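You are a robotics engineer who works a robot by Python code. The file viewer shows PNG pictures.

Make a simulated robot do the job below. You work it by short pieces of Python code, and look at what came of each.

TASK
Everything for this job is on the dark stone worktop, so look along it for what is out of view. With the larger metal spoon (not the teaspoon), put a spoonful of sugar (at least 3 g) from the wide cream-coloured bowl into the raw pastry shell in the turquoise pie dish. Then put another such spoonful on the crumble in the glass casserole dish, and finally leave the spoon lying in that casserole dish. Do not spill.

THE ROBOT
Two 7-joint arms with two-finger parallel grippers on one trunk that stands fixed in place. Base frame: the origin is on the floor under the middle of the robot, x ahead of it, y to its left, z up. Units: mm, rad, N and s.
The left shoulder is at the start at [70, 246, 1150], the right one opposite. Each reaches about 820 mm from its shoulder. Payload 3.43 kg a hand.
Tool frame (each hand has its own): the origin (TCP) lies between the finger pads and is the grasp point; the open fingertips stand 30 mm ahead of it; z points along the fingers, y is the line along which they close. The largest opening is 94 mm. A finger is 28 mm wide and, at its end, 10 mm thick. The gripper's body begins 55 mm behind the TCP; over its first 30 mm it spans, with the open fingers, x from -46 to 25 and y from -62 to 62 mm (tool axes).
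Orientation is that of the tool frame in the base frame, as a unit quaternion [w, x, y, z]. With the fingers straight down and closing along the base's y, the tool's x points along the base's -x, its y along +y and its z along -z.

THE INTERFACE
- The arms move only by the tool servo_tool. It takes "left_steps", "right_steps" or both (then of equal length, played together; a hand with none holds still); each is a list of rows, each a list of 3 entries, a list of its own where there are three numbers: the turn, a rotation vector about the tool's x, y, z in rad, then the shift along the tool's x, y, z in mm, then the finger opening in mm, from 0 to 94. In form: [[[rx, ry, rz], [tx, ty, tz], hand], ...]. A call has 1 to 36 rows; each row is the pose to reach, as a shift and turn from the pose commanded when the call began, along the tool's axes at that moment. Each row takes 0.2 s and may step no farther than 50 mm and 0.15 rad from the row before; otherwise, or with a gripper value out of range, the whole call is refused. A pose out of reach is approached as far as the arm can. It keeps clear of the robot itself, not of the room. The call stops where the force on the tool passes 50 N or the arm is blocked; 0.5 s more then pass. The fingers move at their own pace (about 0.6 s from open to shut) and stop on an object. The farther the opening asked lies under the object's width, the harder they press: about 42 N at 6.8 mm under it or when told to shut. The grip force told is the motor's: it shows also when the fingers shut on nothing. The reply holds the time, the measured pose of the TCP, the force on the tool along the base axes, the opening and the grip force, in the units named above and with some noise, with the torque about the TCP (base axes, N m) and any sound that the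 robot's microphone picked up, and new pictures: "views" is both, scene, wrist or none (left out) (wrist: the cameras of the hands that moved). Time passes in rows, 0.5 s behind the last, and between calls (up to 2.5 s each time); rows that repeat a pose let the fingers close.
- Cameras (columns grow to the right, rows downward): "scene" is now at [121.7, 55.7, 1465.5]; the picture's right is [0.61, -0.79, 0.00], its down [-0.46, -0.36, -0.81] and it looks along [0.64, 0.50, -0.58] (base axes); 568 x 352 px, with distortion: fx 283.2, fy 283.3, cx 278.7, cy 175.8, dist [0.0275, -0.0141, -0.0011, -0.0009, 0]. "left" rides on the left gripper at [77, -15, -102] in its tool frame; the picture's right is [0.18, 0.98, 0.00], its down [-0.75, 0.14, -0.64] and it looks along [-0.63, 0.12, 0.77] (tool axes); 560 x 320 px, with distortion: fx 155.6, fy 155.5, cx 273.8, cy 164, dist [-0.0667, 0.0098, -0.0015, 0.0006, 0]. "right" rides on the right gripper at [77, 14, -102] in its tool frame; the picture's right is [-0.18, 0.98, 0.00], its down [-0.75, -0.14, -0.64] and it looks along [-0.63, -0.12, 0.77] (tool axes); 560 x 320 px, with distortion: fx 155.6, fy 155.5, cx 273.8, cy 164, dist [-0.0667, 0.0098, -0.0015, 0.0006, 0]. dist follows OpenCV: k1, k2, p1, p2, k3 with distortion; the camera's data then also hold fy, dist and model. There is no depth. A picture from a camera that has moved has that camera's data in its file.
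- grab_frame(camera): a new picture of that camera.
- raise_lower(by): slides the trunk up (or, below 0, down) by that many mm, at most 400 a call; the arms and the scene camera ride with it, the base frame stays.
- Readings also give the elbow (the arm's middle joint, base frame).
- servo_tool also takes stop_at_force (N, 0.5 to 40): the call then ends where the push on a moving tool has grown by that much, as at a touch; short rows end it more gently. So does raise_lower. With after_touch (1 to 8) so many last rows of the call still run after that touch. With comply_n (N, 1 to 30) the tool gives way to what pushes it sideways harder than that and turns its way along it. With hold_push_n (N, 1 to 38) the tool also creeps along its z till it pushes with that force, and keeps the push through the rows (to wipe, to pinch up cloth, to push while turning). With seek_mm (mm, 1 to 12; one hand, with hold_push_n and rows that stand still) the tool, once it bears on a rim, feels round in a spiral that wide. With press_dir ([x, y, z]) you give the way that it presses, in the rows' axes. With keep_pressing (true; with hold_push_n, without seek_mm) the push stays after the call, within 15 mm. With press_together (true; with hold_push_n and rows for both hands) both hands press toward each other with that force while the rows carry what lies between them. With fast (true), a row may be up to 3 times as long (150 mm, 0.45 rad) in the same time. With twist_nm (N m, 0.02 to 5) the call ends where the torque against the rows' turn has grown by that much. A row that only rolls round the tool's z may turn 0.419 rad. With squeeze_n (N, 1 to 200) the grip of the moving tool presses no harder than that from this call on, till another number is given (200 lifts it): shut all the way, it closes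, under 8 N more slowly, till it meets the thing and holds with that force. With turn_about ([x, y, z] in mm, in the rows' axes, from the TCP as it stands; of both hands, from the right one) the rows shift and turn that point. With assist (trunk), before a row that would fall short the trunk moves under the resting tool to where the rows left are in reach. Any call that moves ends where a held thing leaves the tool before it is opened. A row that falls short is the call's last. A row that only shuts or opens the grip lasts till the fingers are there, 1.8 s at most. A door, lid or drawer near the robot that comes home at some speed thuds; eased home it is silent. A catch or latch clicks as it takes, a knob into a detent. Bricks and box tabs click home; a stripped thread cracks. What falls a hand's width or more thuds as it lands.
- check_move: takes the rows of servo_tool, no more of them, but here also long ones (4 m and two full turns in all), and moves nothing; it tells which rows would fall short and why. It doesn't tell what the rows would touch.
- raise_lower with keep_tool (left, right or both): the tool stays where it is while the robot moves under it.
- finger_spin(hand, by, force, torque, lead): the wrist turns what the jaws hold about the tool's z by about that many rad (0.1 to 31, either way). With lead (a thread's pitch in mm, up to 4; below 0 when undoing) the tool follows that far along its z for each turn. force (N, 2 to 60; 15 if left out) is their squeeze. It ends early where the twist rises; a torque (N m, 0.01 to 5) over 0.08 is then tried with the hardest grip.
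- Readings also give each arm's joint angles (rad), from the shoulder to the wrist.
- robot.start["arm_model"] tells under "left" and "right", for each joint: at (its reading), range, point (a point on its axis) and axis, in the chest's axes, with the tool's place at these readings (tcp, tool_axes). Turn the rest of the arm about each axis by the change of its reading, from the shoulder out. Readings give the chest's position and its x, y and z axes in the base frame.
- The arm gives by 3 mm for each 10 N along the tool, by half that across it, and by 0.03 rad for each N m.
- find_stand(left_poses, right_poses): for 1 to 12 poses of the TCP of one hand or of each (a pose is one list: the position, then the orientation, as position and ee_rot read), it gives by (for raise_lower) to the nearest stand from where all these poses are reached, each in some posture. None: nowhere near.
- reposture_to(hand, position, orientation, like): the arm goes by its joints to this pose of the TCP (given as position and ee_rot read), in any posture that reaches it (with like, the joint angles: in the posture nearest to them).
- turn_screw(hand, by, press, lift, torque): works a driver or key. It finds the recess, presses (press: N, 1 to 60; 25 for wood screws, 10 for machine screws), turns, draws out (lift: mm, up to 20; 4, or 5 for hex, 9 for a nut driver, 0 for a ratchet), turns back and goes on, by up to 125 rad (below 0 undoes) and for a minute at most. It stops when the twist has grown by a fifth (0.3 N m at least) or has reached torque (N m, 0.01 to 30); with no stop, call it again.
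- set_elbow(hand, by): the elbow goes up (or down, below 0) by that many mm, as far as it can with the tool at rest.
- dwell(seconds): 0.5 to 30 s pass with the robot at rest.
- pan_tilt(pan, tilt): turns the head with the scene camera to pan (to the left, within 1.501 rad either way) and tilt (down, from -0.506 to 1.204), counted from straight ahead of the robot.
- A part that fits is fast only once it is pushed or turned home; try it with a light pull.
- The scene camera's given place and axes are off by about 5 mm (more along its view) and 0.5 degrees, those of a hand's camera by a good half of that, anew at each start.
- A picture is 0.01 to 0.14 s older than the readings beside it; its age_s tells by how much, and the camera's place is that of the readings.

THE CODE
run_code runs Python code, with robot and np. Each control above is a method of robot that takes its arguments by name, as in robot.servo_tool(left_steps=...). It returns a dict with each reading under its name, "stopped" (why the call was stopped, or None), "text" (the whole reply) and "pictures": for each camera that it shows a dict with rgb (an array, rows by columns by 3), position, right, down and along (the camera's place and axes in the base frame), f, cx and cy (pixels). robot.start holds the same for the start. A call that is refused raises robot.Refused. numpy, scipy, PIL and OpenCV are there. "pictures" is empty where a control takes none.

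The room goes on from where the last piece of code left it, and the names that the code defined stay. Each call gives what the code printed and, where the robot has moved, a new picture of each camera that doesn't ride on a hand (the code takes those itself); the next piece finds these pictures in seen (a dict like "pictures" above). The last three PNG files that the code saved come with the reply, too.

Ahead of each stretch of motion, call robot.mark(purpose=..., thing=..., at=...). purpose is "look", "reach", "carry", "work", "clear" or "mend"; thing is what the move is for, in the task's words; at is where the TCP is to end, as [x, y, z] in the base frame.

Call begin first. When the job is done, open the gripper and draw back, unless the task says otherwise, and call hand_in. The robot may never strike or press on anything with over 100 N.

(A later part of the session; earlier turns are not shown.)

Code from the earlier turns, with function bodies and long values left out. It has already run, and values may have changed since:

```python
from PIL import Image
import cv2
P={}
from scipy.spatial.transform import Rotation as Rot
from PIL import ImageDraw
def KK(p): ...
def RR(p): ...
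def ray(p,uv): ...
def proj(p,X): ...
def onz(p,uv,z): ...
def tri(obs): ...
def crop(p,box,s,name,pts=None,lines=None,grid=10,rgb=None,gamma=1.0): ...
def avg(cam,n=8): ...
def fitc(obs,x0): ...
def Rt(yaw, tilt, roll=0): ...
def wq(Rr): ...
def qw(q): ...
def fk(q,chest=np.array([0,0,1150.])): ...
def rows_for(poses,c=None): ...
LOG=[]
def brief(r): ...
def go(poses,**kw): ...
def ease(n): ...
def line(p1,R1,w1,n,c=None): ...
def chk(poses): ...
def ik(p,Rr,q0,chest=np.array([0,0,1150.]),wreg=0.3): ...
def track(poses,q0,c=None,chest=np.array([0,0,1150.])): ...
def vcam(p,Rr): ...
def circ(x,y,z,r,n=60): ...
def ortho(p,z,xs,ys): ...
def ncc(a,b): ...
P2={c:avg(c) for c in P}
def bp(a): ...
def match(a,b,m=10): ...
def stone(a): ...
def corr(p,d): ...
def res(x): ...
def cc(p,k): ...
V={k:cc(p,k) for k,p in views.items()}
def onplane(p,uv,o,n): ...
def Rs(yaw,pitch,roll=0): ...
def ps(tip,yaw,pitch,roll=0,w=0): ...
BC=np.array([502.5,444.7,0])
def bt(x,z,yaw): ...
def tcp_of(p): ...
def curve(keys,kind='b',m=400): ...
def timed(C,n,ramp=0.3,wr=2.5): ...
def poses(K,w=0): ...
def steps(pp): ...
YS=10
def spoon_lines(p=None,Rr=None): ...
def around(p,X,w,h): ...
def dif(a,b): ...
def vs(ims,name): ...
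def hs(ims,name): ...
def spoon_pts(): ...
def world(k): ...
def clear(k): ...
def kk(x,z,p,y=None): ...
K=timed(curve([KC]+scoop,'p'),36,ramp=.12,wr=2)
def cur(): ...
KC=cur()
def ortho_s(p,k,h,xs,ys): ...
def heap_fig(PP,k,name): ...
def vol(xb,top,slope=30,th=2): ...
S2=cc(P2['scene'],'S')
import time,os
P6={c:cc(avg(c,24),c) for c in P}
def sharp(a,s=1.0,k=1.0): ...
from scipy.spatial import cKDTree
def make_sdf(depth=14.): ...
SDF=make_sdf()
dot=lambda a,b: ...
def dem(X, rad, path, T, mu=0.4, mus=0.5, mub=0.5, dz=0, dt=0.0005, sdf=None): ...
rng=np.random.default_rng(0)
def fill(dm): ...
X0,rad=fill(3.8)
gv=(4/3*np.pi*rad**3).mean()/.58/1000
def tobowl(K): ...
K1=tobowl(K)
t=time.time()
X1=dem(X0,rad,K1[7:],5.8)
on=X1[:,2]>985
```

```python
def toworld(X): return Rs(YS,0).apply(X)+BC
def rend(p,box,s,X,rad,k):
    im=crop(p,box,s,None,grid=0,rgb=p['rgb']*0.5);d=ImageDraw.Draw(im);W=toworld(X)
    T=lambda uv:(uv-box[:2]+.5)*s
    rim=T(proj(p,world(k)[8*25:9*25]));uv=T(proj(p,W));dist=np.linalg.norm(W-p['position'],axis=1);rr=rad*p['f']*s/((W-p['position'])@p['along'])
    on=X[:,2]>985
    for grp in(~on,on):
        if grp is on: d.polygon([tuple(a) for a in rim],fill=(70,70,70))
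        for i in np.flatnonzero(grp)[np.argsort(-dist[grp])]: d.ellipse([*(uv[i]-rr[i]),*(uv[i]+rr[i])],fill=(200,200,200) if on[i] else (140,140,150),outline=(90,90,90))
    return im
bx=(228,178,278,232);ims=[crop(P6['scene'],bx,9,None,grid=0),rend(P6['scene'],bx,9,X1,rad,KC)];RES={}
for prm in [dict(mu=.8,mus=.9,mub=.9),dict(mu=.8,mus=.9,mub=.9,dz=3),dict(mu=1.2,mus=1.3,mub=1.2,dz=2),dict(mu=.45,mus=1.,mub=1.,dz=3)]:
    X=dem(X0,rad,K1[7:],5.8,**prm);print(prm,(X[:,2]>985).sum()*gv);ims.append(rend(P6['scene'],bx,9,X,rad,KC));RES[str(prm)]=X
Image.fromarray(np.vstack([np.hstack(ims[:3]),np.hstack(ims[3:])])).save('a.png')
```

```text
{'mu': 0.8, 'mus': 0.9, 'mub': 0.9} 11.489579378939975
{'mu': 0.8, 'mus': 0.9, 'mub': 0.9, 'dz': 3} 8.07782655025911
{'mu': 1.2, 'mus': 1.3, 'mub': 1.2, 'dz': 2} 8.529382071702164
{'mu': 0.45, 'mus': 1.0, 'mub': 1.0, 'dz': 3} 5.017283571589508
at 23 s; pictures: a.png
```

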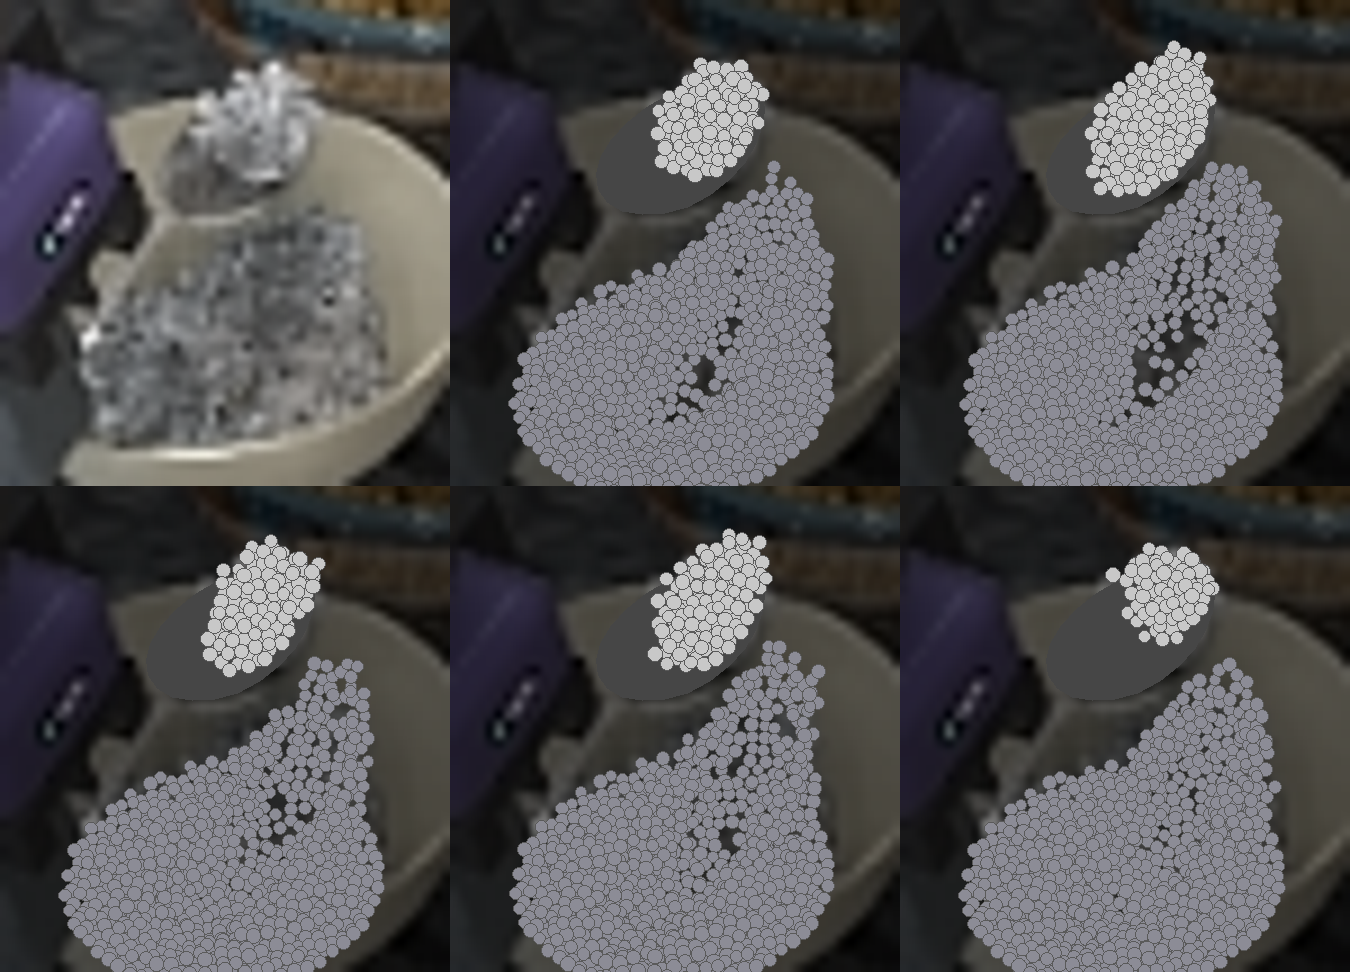

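```python
bx=(236,178,274,212);bx2=(458,92,496,132)
def two(X,rad): return np.vstack([rend(P6['scene'],bx,9,X,rad,KC),rend(P6['right'],bx2,9,X,rad,KC)])
ims=[np.vstack([crop(P6['scene'],bx,9,None,grid=0),crop(P6['right'],bx2,9,None,grid=0)]),two(X1,rad)]
SDF8=make_sdf(8.);SDF5=make_sdf(5.)
for nm,prm in [(8,dict(mu=.35,mus=.5,mub=.35,sdf=SDF8)),(5,dict(mu=.35,mus=.5,mub=.35,sdf=SDF5))]:
    X=dem(X0,rad,K1[7:],5.8,**prm);print(nm,(X[:,2]>985).sum()*gv);ims.append(two(X,rad));RES[nm]=X
Image.fromarray(np.hstack(ims)).save('a.png')
print('red bowl',fitc([(S2,[(164,152),(170,141),(190,133),(210,131.7),(225,136),(180,165),(196,166.7),(215,161.5)]),(V['S'],[(229,154)]),(V['L1'],[(400,197),(430,194),(456,205),(420,225),(390,229)])],[580,700,1025,105]))
```

```text
8 6.121085957339201
5 5.468839093032564
red bowl (array([ 561.371,  708.78 , 1029.464,  103.781]), array([-5.2,  1.6,  1.8,  0. , -4.1, -4.3,  0.9, -4. , -0.5,  8. ,  4.6, -4.3,  8.8, -3.4]))
at 23 s; pictures: a.png
```

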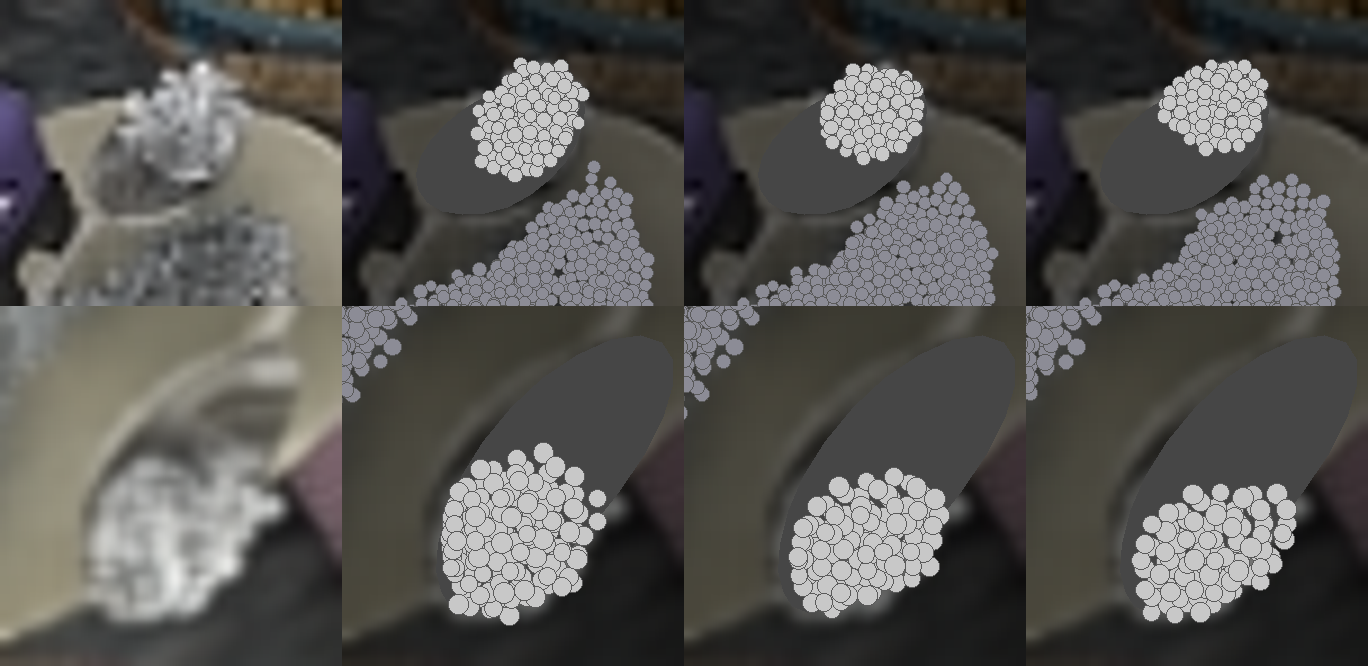

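```python
def boxp(x0,x1,y0,y1,z0,z1): return np.stack(np.meshgrid(np.linspace(x0,x1,4),np.linspace(y0,y1,5),np.linspace(z0,z1,3)),-1).reshape(-1,3)
GP=np.vstack([boxp(-14,14,-16,16,0,30),boxp(-15,15,-24,24,-55,0),boxp(-46,25,-66,66,-85,-55),boxp(-50,40,-62,62,-135,-85),boxp(50,105,-42,12,-130,-80),boxp(-45,45,-45,45,-240,-135)])
PC=np.array([341,754.6]);CC=np.array([705.3,521.4])
OBS={'pie':(PC,130,972),'pieh':(np.array([425,640]),50,968),'red':(np.array([561,709]),112,1033),'ring':(np.array([460,768]),28,1033),'spout':(np.array([665,655]),30,1035),'wood':(np.array([715,665]),45,1110),'bowl':(BC[:2],76,980),'cass':(CC,111,986)}
def obsd(W):
    return {k:round(float(np.hypot(np.maximum(0,np.linalg.norm(W[:,:2]-c,axis=1)-r_),np.maximum(0,W[:,2]-z)).min())) for k,(c,r_,z) in OBS.items()}
def report(K):
    pp=poses(K);print('hand',obsd(np.vstack([p+Rr.apply(GP) for p,Rr,_ in pp])));print('spoon',obsd(np.vstack([world(k) for k in K])))
    W=np.vstack([world(k) for k in K])
    for nm,c,r0,r1,z in[('pie rim',PC,92,130,972),('cass rim',CC,97,111,986)]:
        d=np.linalg.norm(W[:,:2]-c,axis=1);print(nm,np.hypot(np.maximum(0,np.maximum(r0-d,d-r1)),np.maximum(0,W[:,2]-z)).min().round(1),end=' ')
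    steps(pp);q=np.array(LOG[-1]['left_joint angles'])
    for i,(p,Rr,_) in enumerate(pp):
        q,e=ik(p,Rr,q)
        if i%4==3 or i==len(pp)-1: print(K[i].round(),q.round(2),'%.1f'%e,fk(q)[2][3].round())
    return pp,chk(pp)
C=curve([KC,[515,480,1016,11,-4,0],[425,600,1018,15,-3,0],[362,725,1016,19,-3,0],[350,755,1005,20,1,0],[348,757,975,20,16,3],[345,757,952,20,38,18],[341,757,948,20,52,45],[339,757,948,20,58,70]])
K=timed(C,36,ramp=.17,wr=1.8);print(K.round()[16:])
pp,c=report(K)
```

```text
[[ 396.  659. 1017.   17.   -3.    0.]
 [ 388.  675. 1016.   17.   -3.    0.]
 [ 379.  691. 1016.   18.   -3.    0.]
 [ 371.  708. 1015.   18.   -2.    0.]
 [ 363.  724. 1013.   19.   -2.    0.]
 [ 356.  740. 1009.   20.   -0.    0.]
 [ 351.  752.  999.   20.    4.    1.]
 [ 349.  756.  986.   20.   11.    2.]
 [ 348.  757.  975.   20.   18.    5.]
 [ 347.  757.  966.   20.   26.   10.]
 [ 345.  757.  959.   20.   33.   16.]
 [ 344.  757.  954.   20.   39.   24.]
 [ 343.  757.  951.   20.   44.   32.]
 [ 342.  757.  949.   20.   49.   42.]
 [ 341.  757.  949.   20.   52.   51.]
 [ 340.  757.  948.   20.   55.   59.]
 [ 339.  757.  948.   20.   57.   65.]
 [ 339.  757.  948.   20.   58.   68.]
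 [ 339.  757.  948.   20.   58.   70.]
 [ 339.  757.  948.   20.   58.   70.]]
hand {'pie': 24, 'pieh': 86, 'red': 87, 'ring': 93, 'spout': 225, 'wood': 222, 'bowl': 16, 'cass': 183}
spoon {'pie': 0, 'pieh': 33, 'red': 56, 'ring': 78, 'spout': 193, 'wood': 223, 'bowl': 11, 'cass': 68}
pie rim 21.0 cass rim 67.7 max step 17.3 0.17717660606314023
[ 532.  467. 1015.   11.   -4.   -0.] [ 2.97  0.05 -0.61  2.22  0.49 -0.62 -0.53] 0.0 [ 144.  277. 1430.]
[ 487.  520. 1016.   12.   -4.   -0.] [ 2.97  0.05 -0.82  2.23  0.61 -0.68 -0.76] 0.0 [ 140.  283. 1430.]
[ 444.  580. 1017.   14.   -3.   -0.] [ 2.97  0.13 -1.    2.16  0.62 -0.74 -0.88] 0.0 [ 135.  308. 1427.]
[ 405.  643. 1017.   16.   -3.    0.] [ 2.97  0.24 -1.15  2.04  0.61 -0.81 -0.96] 0.0 [ 129.  342. 1418.]
[ 371.  708. 1015.   18.   -2.    0.] [ 2.96  0.38 -1.26  1.85  0.6  -0.9  -0.97] 0.0 [ 124.  381. 1402.]
[349. 756. 986.  20.  11.   2.] [ 2.76  0.48 -1.25  1.57  0.56 -1.15 -0.76] 0.0 [ 170.  405. 1372.]
[344. 757. 954.  20.  39.  24.] [ 2.32  0.32 -1.15  1.41  0.38 -1.32 -0.56] 0.0 [ 273.  364. 1322.]
[340. 757. 948.  20.  55.  59.] [ 2.05  0.01 -1.18  1.67  0.   -0.83 -0.7 ] 0.0 [ 332.  277. 1273.]
[339. 757. 948.  20.  58.  70.] [ 1.95 -0.09 -1.22  1.79 -0.12 -0.59 -0.73] 0.0 [ 343.  249. 1250.]
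every row is in reach
at 23 s; pictures: scene
```

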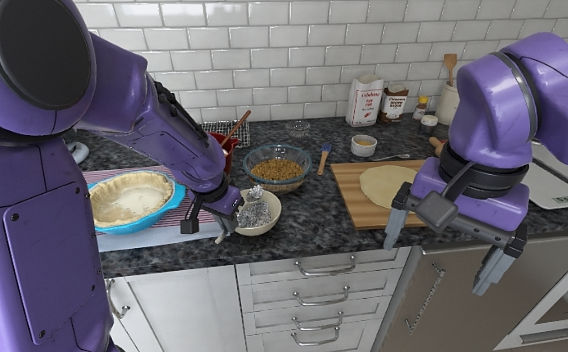

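```python
K=timed(curve([KC,[515,485,1016,11,-2,0],[420,610,1018,16,-1,0],[362,728,1016,19,0,0],[352,756,1003,20,3,0]]),21,ramp=.35,wr=1.8)
pp,c=report(K)
if 'every row' in c['text']:
    robot.mark(purpose='carry',thing='spoonful of sugar to the pastry shell in the turquoise pie dish',at=pp[-1][0].round().tolist())
    r=go(pp);KC=cur()
    P7={c:cc(avg(c),c) for c in P}
    sp=spoon_lines()
    crop(P7['scene'],(90,140,300,260),7,'a.png',pts=proj(P7['scene'],sp[0][::6]),grid=0)
    crop(P7['left'],(0,0,560,320),3,'b.png',grid=0)
    crop(P7['right'],(400,10,560,160),7,'c.png',grid=0)
```

```text
hand {'pie': 26, 'pieh': 86, 'red': 145, 'ring': 183, 'spout': 265, 'wood': 293, 'bowl': 16, 'cass': 183}
spoon {'pie': 18, 'pieh': 34, 'red': 53, 'ring': 76, 'spout': 190, 'wood': 220, 'bowl': 11, 'cass': 68}
pie rim 22.5 cass rim 67.6 max step 24.9 0.015014370189093233
[ 532.  469. 1015.   11.   -3.   -0.] [ 2.97  0.05 -0.61  2.21  0.47 -0.64 -0.5 ] 0.0 [ 144.  279. 1430.]
[ 474.  542. 1017.   13.   -2.   -0.] [ 2.97  0.08 -0.87  2.18  0.55 -0.74 -0.71] 0.0 [ 139.  292. 1429.]
[ 415.  631. 1017.   16.   -1.    0.] [ 2.97  0.22 -1.1   2.04  0.54 -0.84 -0.84] 0.0 [ 131.  334. 1421.]
[ 367.  720. 1012.   19.    1.    0.] [ 2.96  0.41 -1.25  1.77  0.52 -0.97 -0.86] 0.0 [ 126.  388. 1398.]
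[ 352.  756. 1003.   20.    3.    0.] [ 2.92  0.51 -1.28  1.63  0.52 -1.05 -0.82] 0.0 [ 130.  412. 1381.]
[ 352.  756. 1003.   20.    3.    0.] [ 2.92  0.51 -1.28  1.63  0.52 -1.05 -0.82] 0.0 [ 130.  412. 1381.]
every row is in reach
stopped None | t 27.7
  left_position [217.0, 708.0, 1027.9]
  left_ee_rot [0.069, -0.173, 0.982, 0.012]
  left_wrist_force [-0.7, 0.3, -0.6]
  left_ft_torque [-0.01, 0.02, -0.01]
  left_gripper_width 10.1
  left_finger_force 41.1
  left_joint angles [2.704, 0.457, -1.346, 1.627, 0.862, -1.136, -1.004]
  left_elbow [182.0, 399.8, 1371.3]
  chest position [0.2, 0.8, 1149.9]
  + left joints allow a turn about the tool's z of [2.094, -4.014]
  err [0.044 0.889 0.049] [-0.    -0.001 -0.   ]
at 28 s; pictures: scene, a.png, b.png, c.png
```

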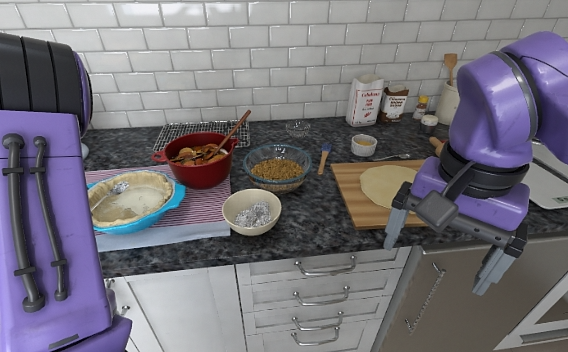

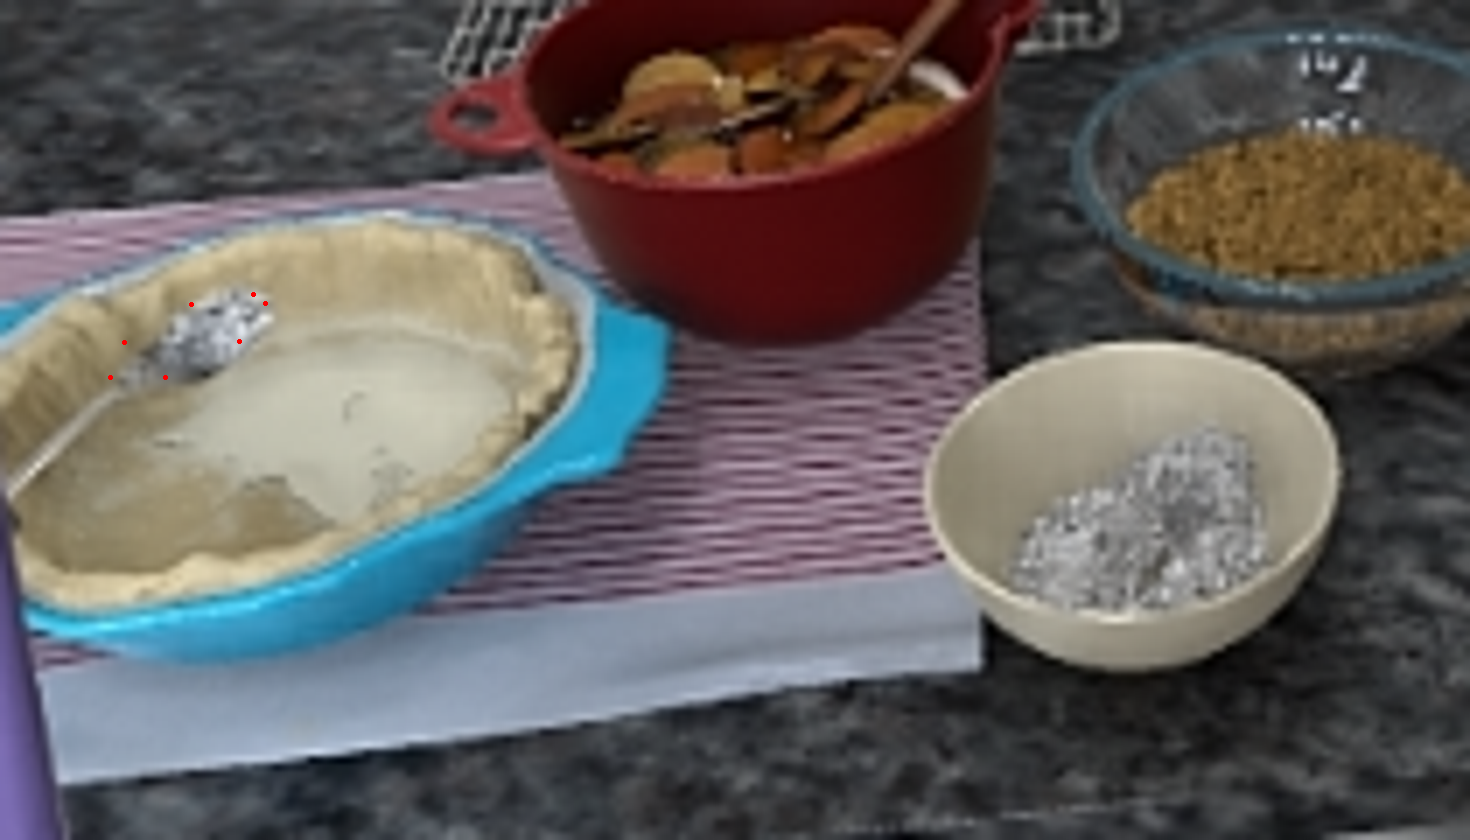

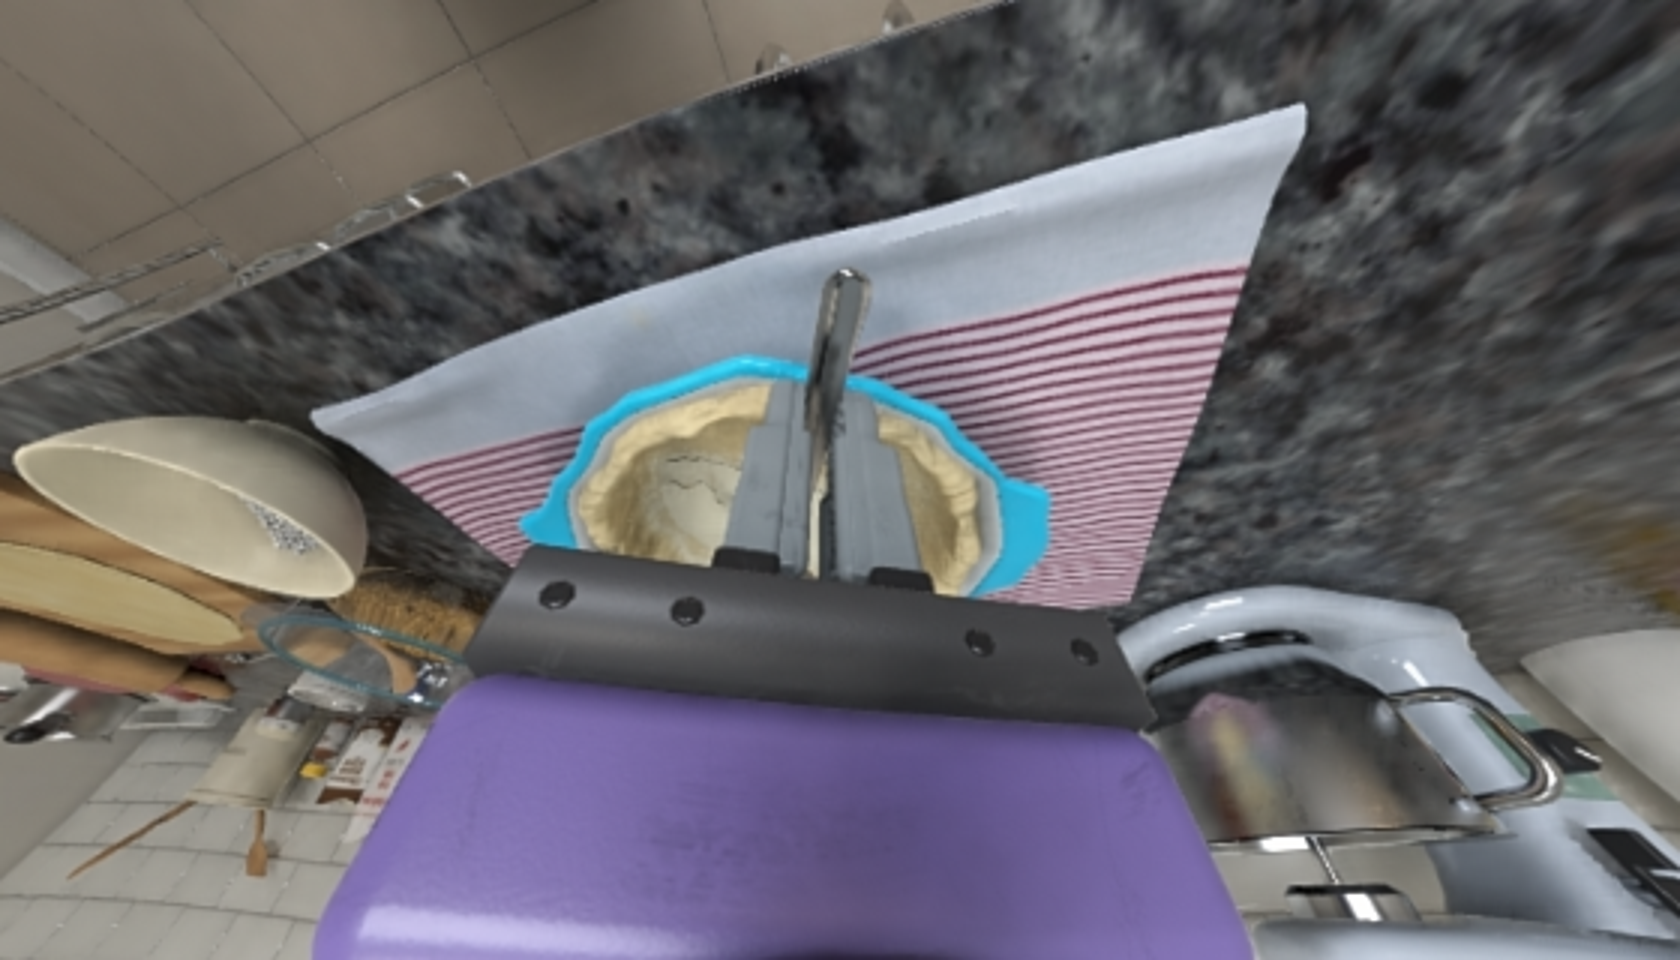

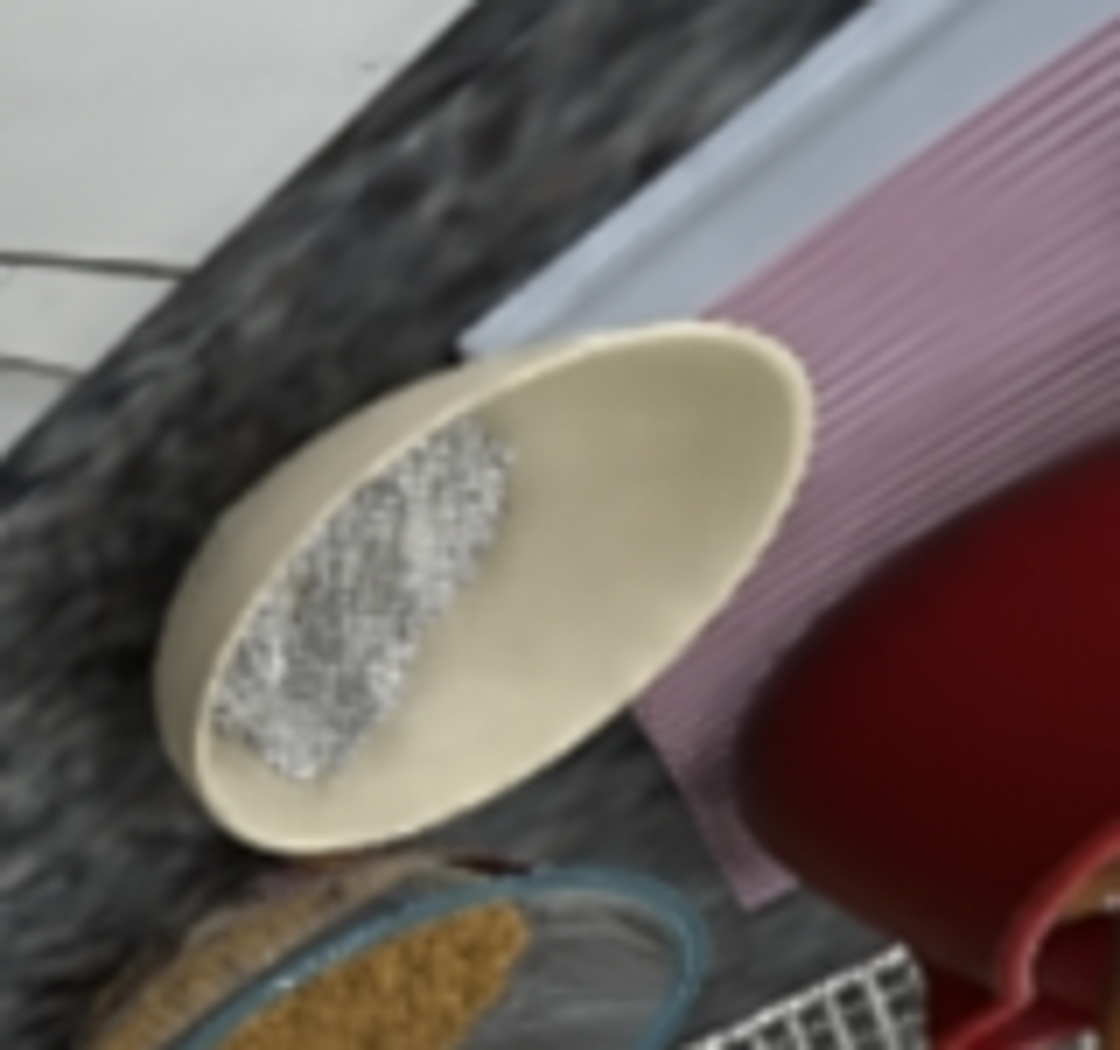

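```python
K=timed(curve([KC,[349,757,975,20,17,2],[346,757,952,20,38,14],[342,757,948,20,54,42],[340,757,948,22,61,76]]),18,ramp=.22,wr=2.5)
pp,c=report(K)
if 'every row' in c['text']:
    robot.mark(purpose='work',thing='pour the sugar into the raw pastry shell',at=pp[-1][0].round().tolist())
    r=go(pp);KC=cur()
    P8={c:cc(avg(c),c) for c in P}
    sp=spoon_lines()
    crop(P8['scene'],(60,140,270,260),7,'a.png',pts=proj(P8['scene'],sp[0][::6]),grid=0)
    crop(P8['left'],(0,0,560,320),3,'b.png',grid=0)
```

```text
hand {'pie': 26, 'pieh': 88, 'red': 79, 'ring': 87, 'spout': 214, 'wood': 210, 'bowl': 115, 'cass': 201}
spoon {'pie': 0, 'pieh': 80, 'red': 101, 'ring': 81, 'spout': 297, 'wood': 328, 'bowl': 257, 'cass': 309}
pie rim 22.6 cass rim 309.3 max step 9.6 0.13202016033506855
[350. 757. 981.  20.  15.   3.] [ 2.53  0.44 -1.3   1.51  0.8  -1.28 -0.82] 0.0 [ 220.  394. 1351.]
[345. 757. 956.  20.  38.  20.] [ 2.21  0.32 -1.25  1.36  0.64 -1.42 -0.65] 0.0 [ 289.  364. 1301.]
[342. 757. 949.  21.  53.  46.] [ 1.98  0.09 -1.28  1.5   0.39 -1.12 -0.79] 0.0 [ 335.  300. 1257.]
[340. 757. 948.  22.  60.  73.] [ 1.8  -0.14 -1.33  1.78  0.16 -0.59 -0.95] 0.0 [ 354.  236. 1211.]
[340. 757. 948.  22.  61.  76.] [ 1.78 -0.15 -1.34  1.81  0.13 -0.53 -0.96] 0.0 [ 355.  230. 1205.]
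every row is in reach
stopped None | t 31.6
  left_position [286.7, 717.1, 1076.5]
  left_ee_rot [-0.423, 0.218, 0.771, 0.424]
  left_wrist_force [0.2, 0.6, -0.3]
  left_ft_torque [0.0, 0.01, 0.0]
  left_gripper_width 10.0
  left_finger_force 40.4
  left_joint angles [1.782, -0.152, -1.339, 1.799, 0.136, -0.532, -0.963]
  left_elbow [356.5, 231.2, 1205.4]
  chest position [0.1, 0.5, 1150.4]
  + left joints allow a turn about the tool's z of [3.142, -4.538]
  err [ 1.901  0.443 -0.224] [-0.002  0.001  0.004]
at 32 s; pictures: scene, a.png, b.png
```

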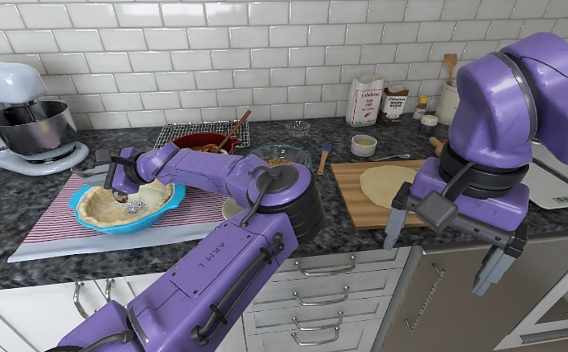

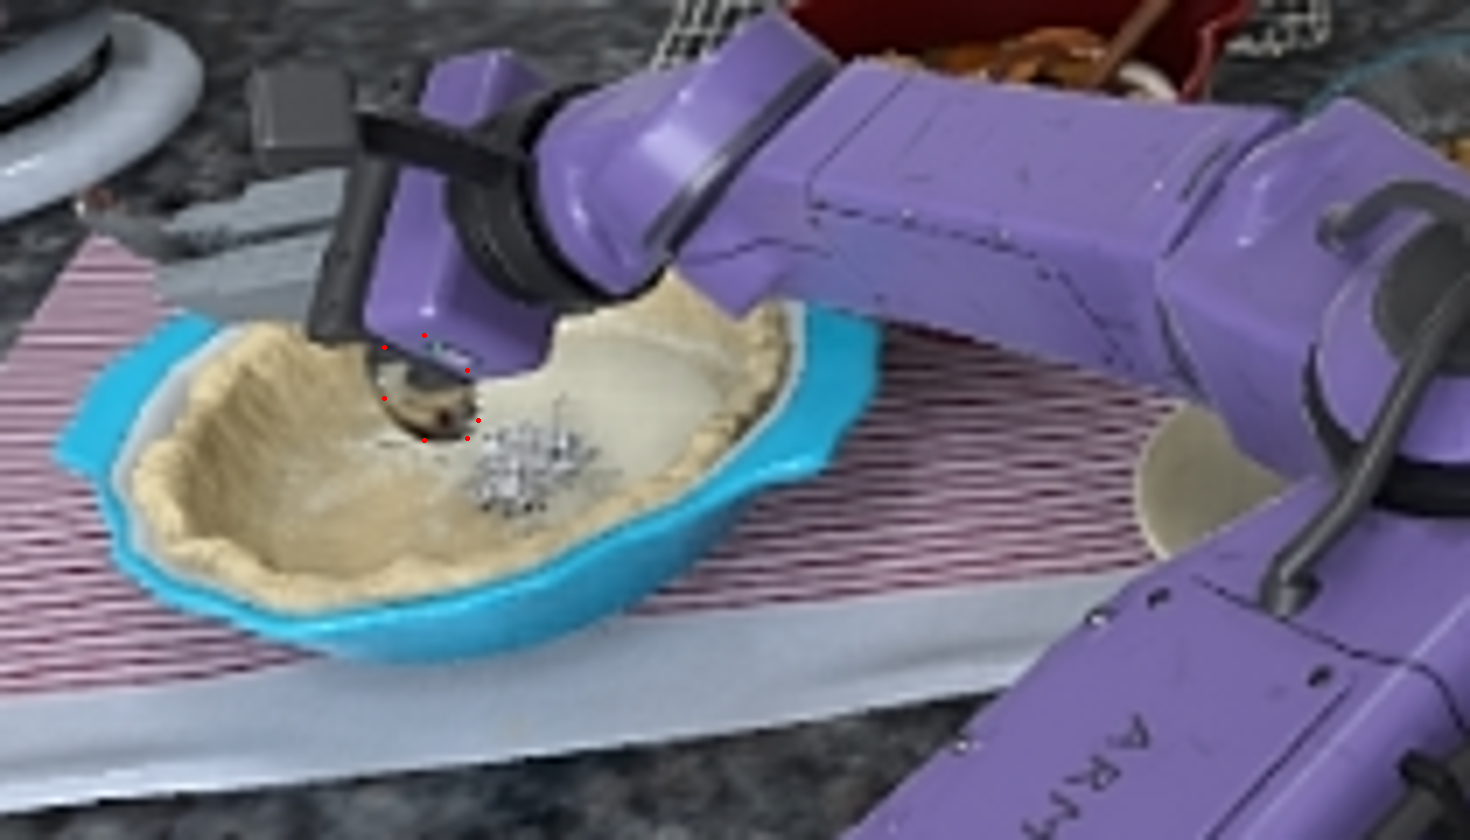

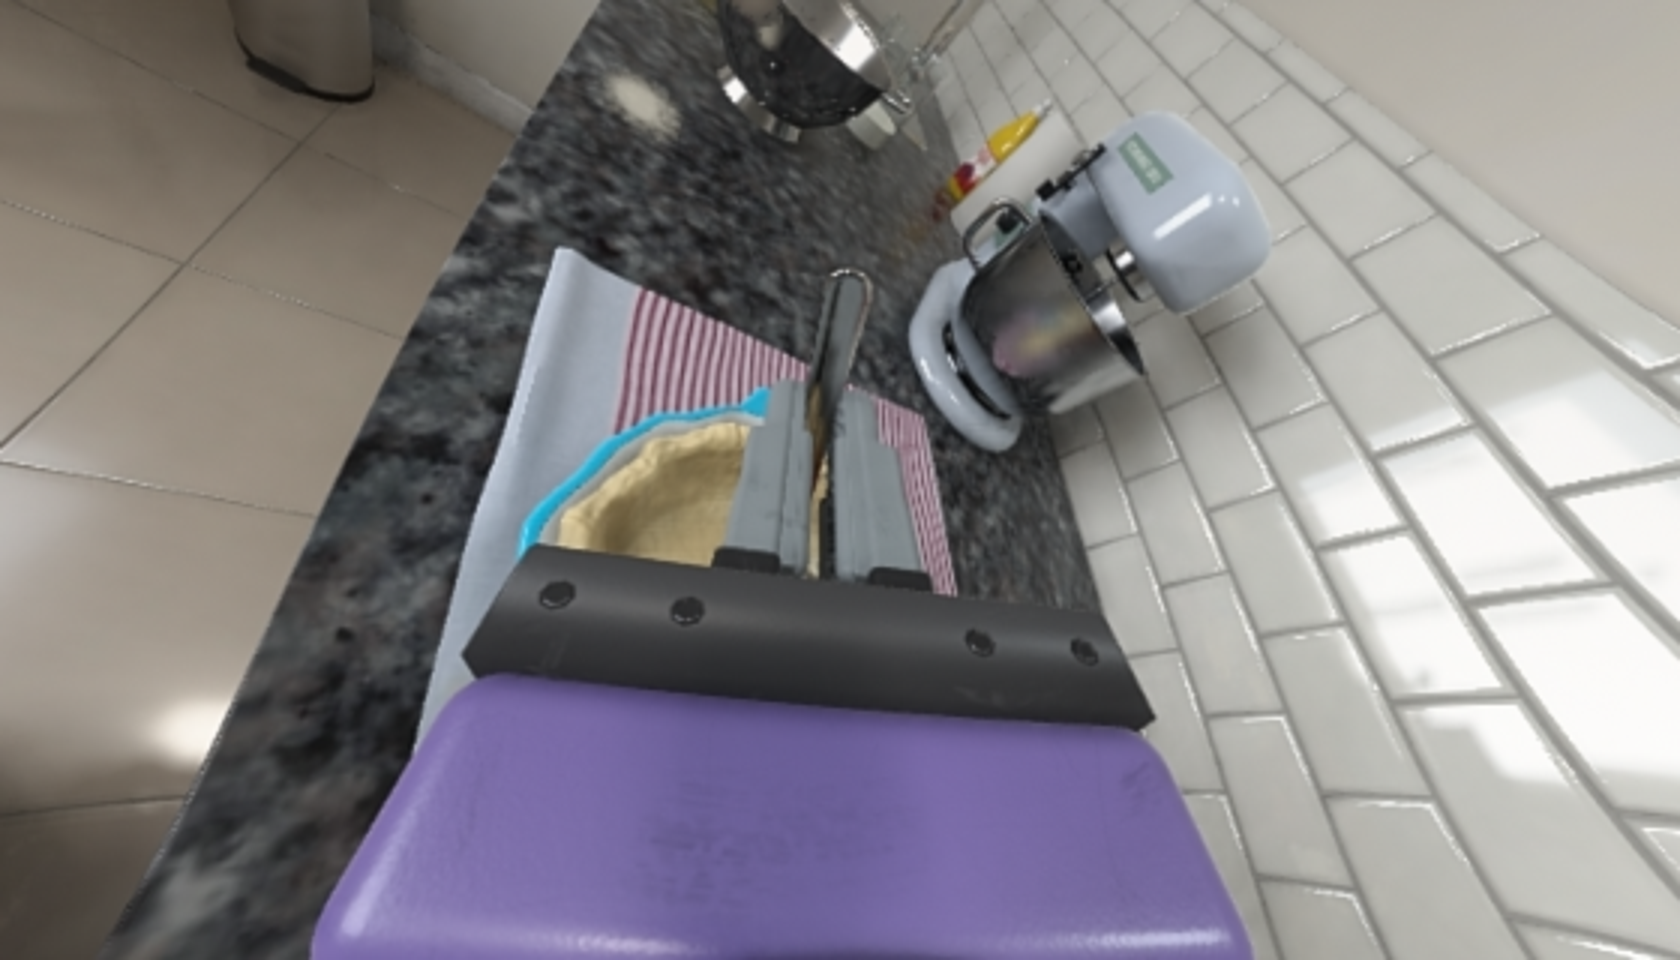

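```python
xs=np.arange(290,410,.2);ys=np.arange(800,680,-.2)
hs([Image.fromarray(ortho(P8['scene'],924,xs,ys)),Image.fromarray(ortho(S2,924,xs,ys))],'a.png')
hs([crop(P8['scene'],(115,190,155,222),18,None,grid=0),crop(P7['scene'],(228,195,275,232),16,None,grid=0)],'b.png')
prm=dict(mu=.33,mus=.45,mub=.3,dz=1)
Xa=dem(X0,rad,K1[7:],5.8,**prm);on=Xa[:,2]>985;print('first',on.sum()*gv);Xb=Xa[~on];rb=rad[~on]
for dy in(0,-20,-40):
    K2=K1.copy();K2[:,:3]=Rs(dy,0).apply(K1[:,:3]);K2[:,3]+=dy
    X=dem(Xb,rb,K2[7:],5.8,**prm);print('second',dy,(X[:,2]>985).sum()*gv)
```

```text
first 5.82004894304383
second 0 2.257777607215279
second -20 2.6089874572265446
second -40 2.7093331286583346
at 32 s; pictures: a.png, b.png
```

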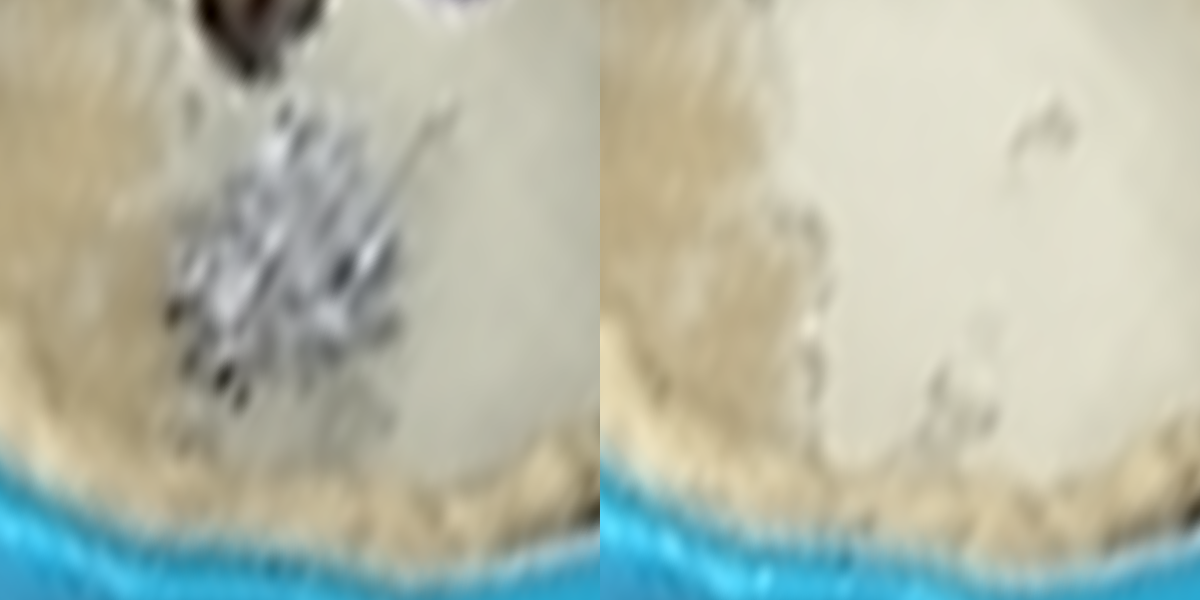

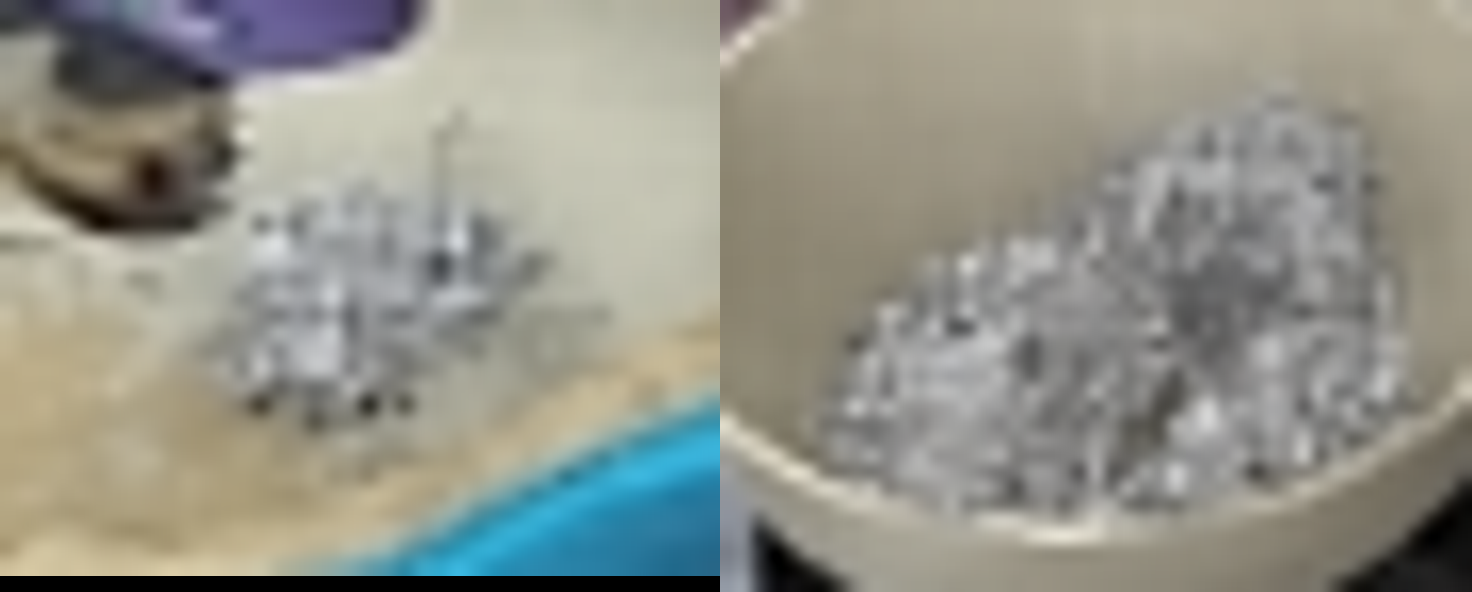

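```python
prmA=dict(mu=.42,mus=.5,mub=.35,dz=0,sdf=make_sdf(11.))
Xa=dem(X0,rad,K1[7:],5.8,**prmA);on=Xa[:,2]>985;print('first',on.sum()*gv);Xb=Xa[~on];rb=rad[~on]
bx=(228,178,278,232);hs([crop(P6['scene'],bx,9,None,grid=0),rend(P6['scene'],bx,9,Xa,rad,np.array(kk(45,1014,-4)))],'a.png')
def scoop_keys(yaw,y0=0,y1=0,xs0=-19,cl=2.8,roll=0):
    xk=[-36,-28,-19,-8,5,20,35,48,57];pk=[64,60.5,56.5,51.5,45.5,39.7,34.3,28.6,22.8]
    out=[];Rz=Rs(yaw,0)
    f=lambda x,y,z,p,ro=0:np.r_[BC+Rz.apply([x,y,z]),yaw,p,ro]
    sc=np.sqrt(1-(y1/62)**2)
    for x in [xs0]+[x for x in xk if x>xs0+4]:
        y=np.interp(x,[xs0,48],[y0,y1]);p=np.interp(x,xk,pk);x=x*sc if x>0 else x;z=918.
        for it in range(3):
            z=918.
            while clear(f(x,y,z,p,roll))[0]<cl: z+=max(.2,cl-clear(f(x,y,z,p,roll))[0])
            while clear(f(x,y,z,p,roll))[1]<4: p+=.4
        out.append(f(x,y,z,p,roll))
    e=out[0]
    pre=[f(xs0-4,y0,e[2]+35,e[4]-3,roll),f(xs0-4,y0,e[2]+10,e[4]+1,roll)]
    post=[f(62*sc,y1,963,16.5,roll*.5),f(60*sc,y1*.9,981,9.5),f(53*sc,y1*.7,998,2.3),f(45,y1*.5,1014,-4)]
    return pre+out+post
def trial(X,r_,prm,*a,**k):
    ks=scoop_keys(*a,**k);K2=tobowl(timed(curve(ks[1:],'p'),24,ramp=.05,wr=2))
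    Y=dem(X,r_,K2,4.7,**prm);return Y,round(float((Y[:,2]>985).sum()*gv),1)
for a in [(10,0,0,-30),(10,-18,-22,-28),(100,0,0,-30),(100,-10,-20,-30),(55,0,0,-30),(140,0,0,-30)]:
    print(a,trial(Xb,rb,prmA,*a)[1],flush=True)
```

```text
first 7.224888343088892
(10, 0, 0, -30) 2.5
(10, -18, -22, -28) 4.0
(100, 0, 0, -30) 4.4
(100, -10, -20, -30) 4.0
(55, 0, 0, -30) 3.3
(140, 0, 0, -30) 3.2
at 32 s; pictures: a.png
```

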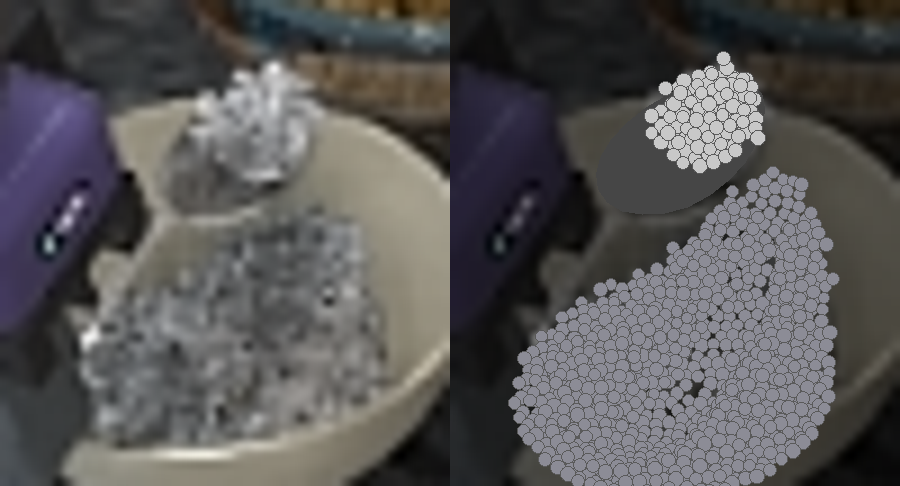

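```python
def hmap(X,r_):
    im=Image.new('RGB',(450,450));d=ImageDraw.Draw(im)
    for i in np.argsort(X[:,2]):
        if X[i,2]>985: continue
        h=X[i,2]+r_[i]-(979-62.5*np.sqrt(max(0,1-(X[i,0]**2+X[i,1]**2)/71.7**2)))
        c=cv2.applyColorMap(np.uint8([[np.clip(h/22*255,0,255)]]),cv2.COLORMAP_TURBO)[0,0,::-1];x,y=225+3*X[i,0],225-3*X[i,1];d.ellipse([x-7,y-7,x+7,y+7],fill=tuple(int(v) for v in c))
    for g in range(-60,61,20): d.line([225+3*g,0,225+3*g,450],fill='gray');d.line([0,225+3*g,450,225+3*g],fill='gray')
    return im
ims=[hmap(X0,rad),hmap(Xb,rb)]
t=time.time()
print('fresh',trial(X0,rad,prmA,10,0,0,-30)[1])
for a in [(10,-18,-22,-28,1.5),(10,-18,-22,-28,2.8,-15),(10,-18,-22,-28,2.8,15),(-30,-18,-15,-30),(-60,-12,-5,-33),(80,12,5,-33),(100,0,0,-33,1.5)]:
    Y,v=trial(Xb,rb,prmA,*a);print(a,v,flush=True);ims.append(hmap(Y,rb))
Image.fromarray(np.vstack([np.hstack(ims[i:i+3]) for i in(0,3,6)])).save('a.png');print(time.time()-t)
```

```text
fresh 8.2
(10, -18, -22, -28, 1.5) 4.8
(10, -18, -22, -28, 2.8, -15) 3.8
(10, -18, -22, -28, 2.8, 15) 4.0
(-30, -18, -15, -30) 3.6
(-60, -12, -5, -33) 3.6
(80, 12, 5, -33) 3.4
(100, 0, 0, -33, 1.5) 5.1
79.58551359176636
at 32 s; pictures: a.png
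```

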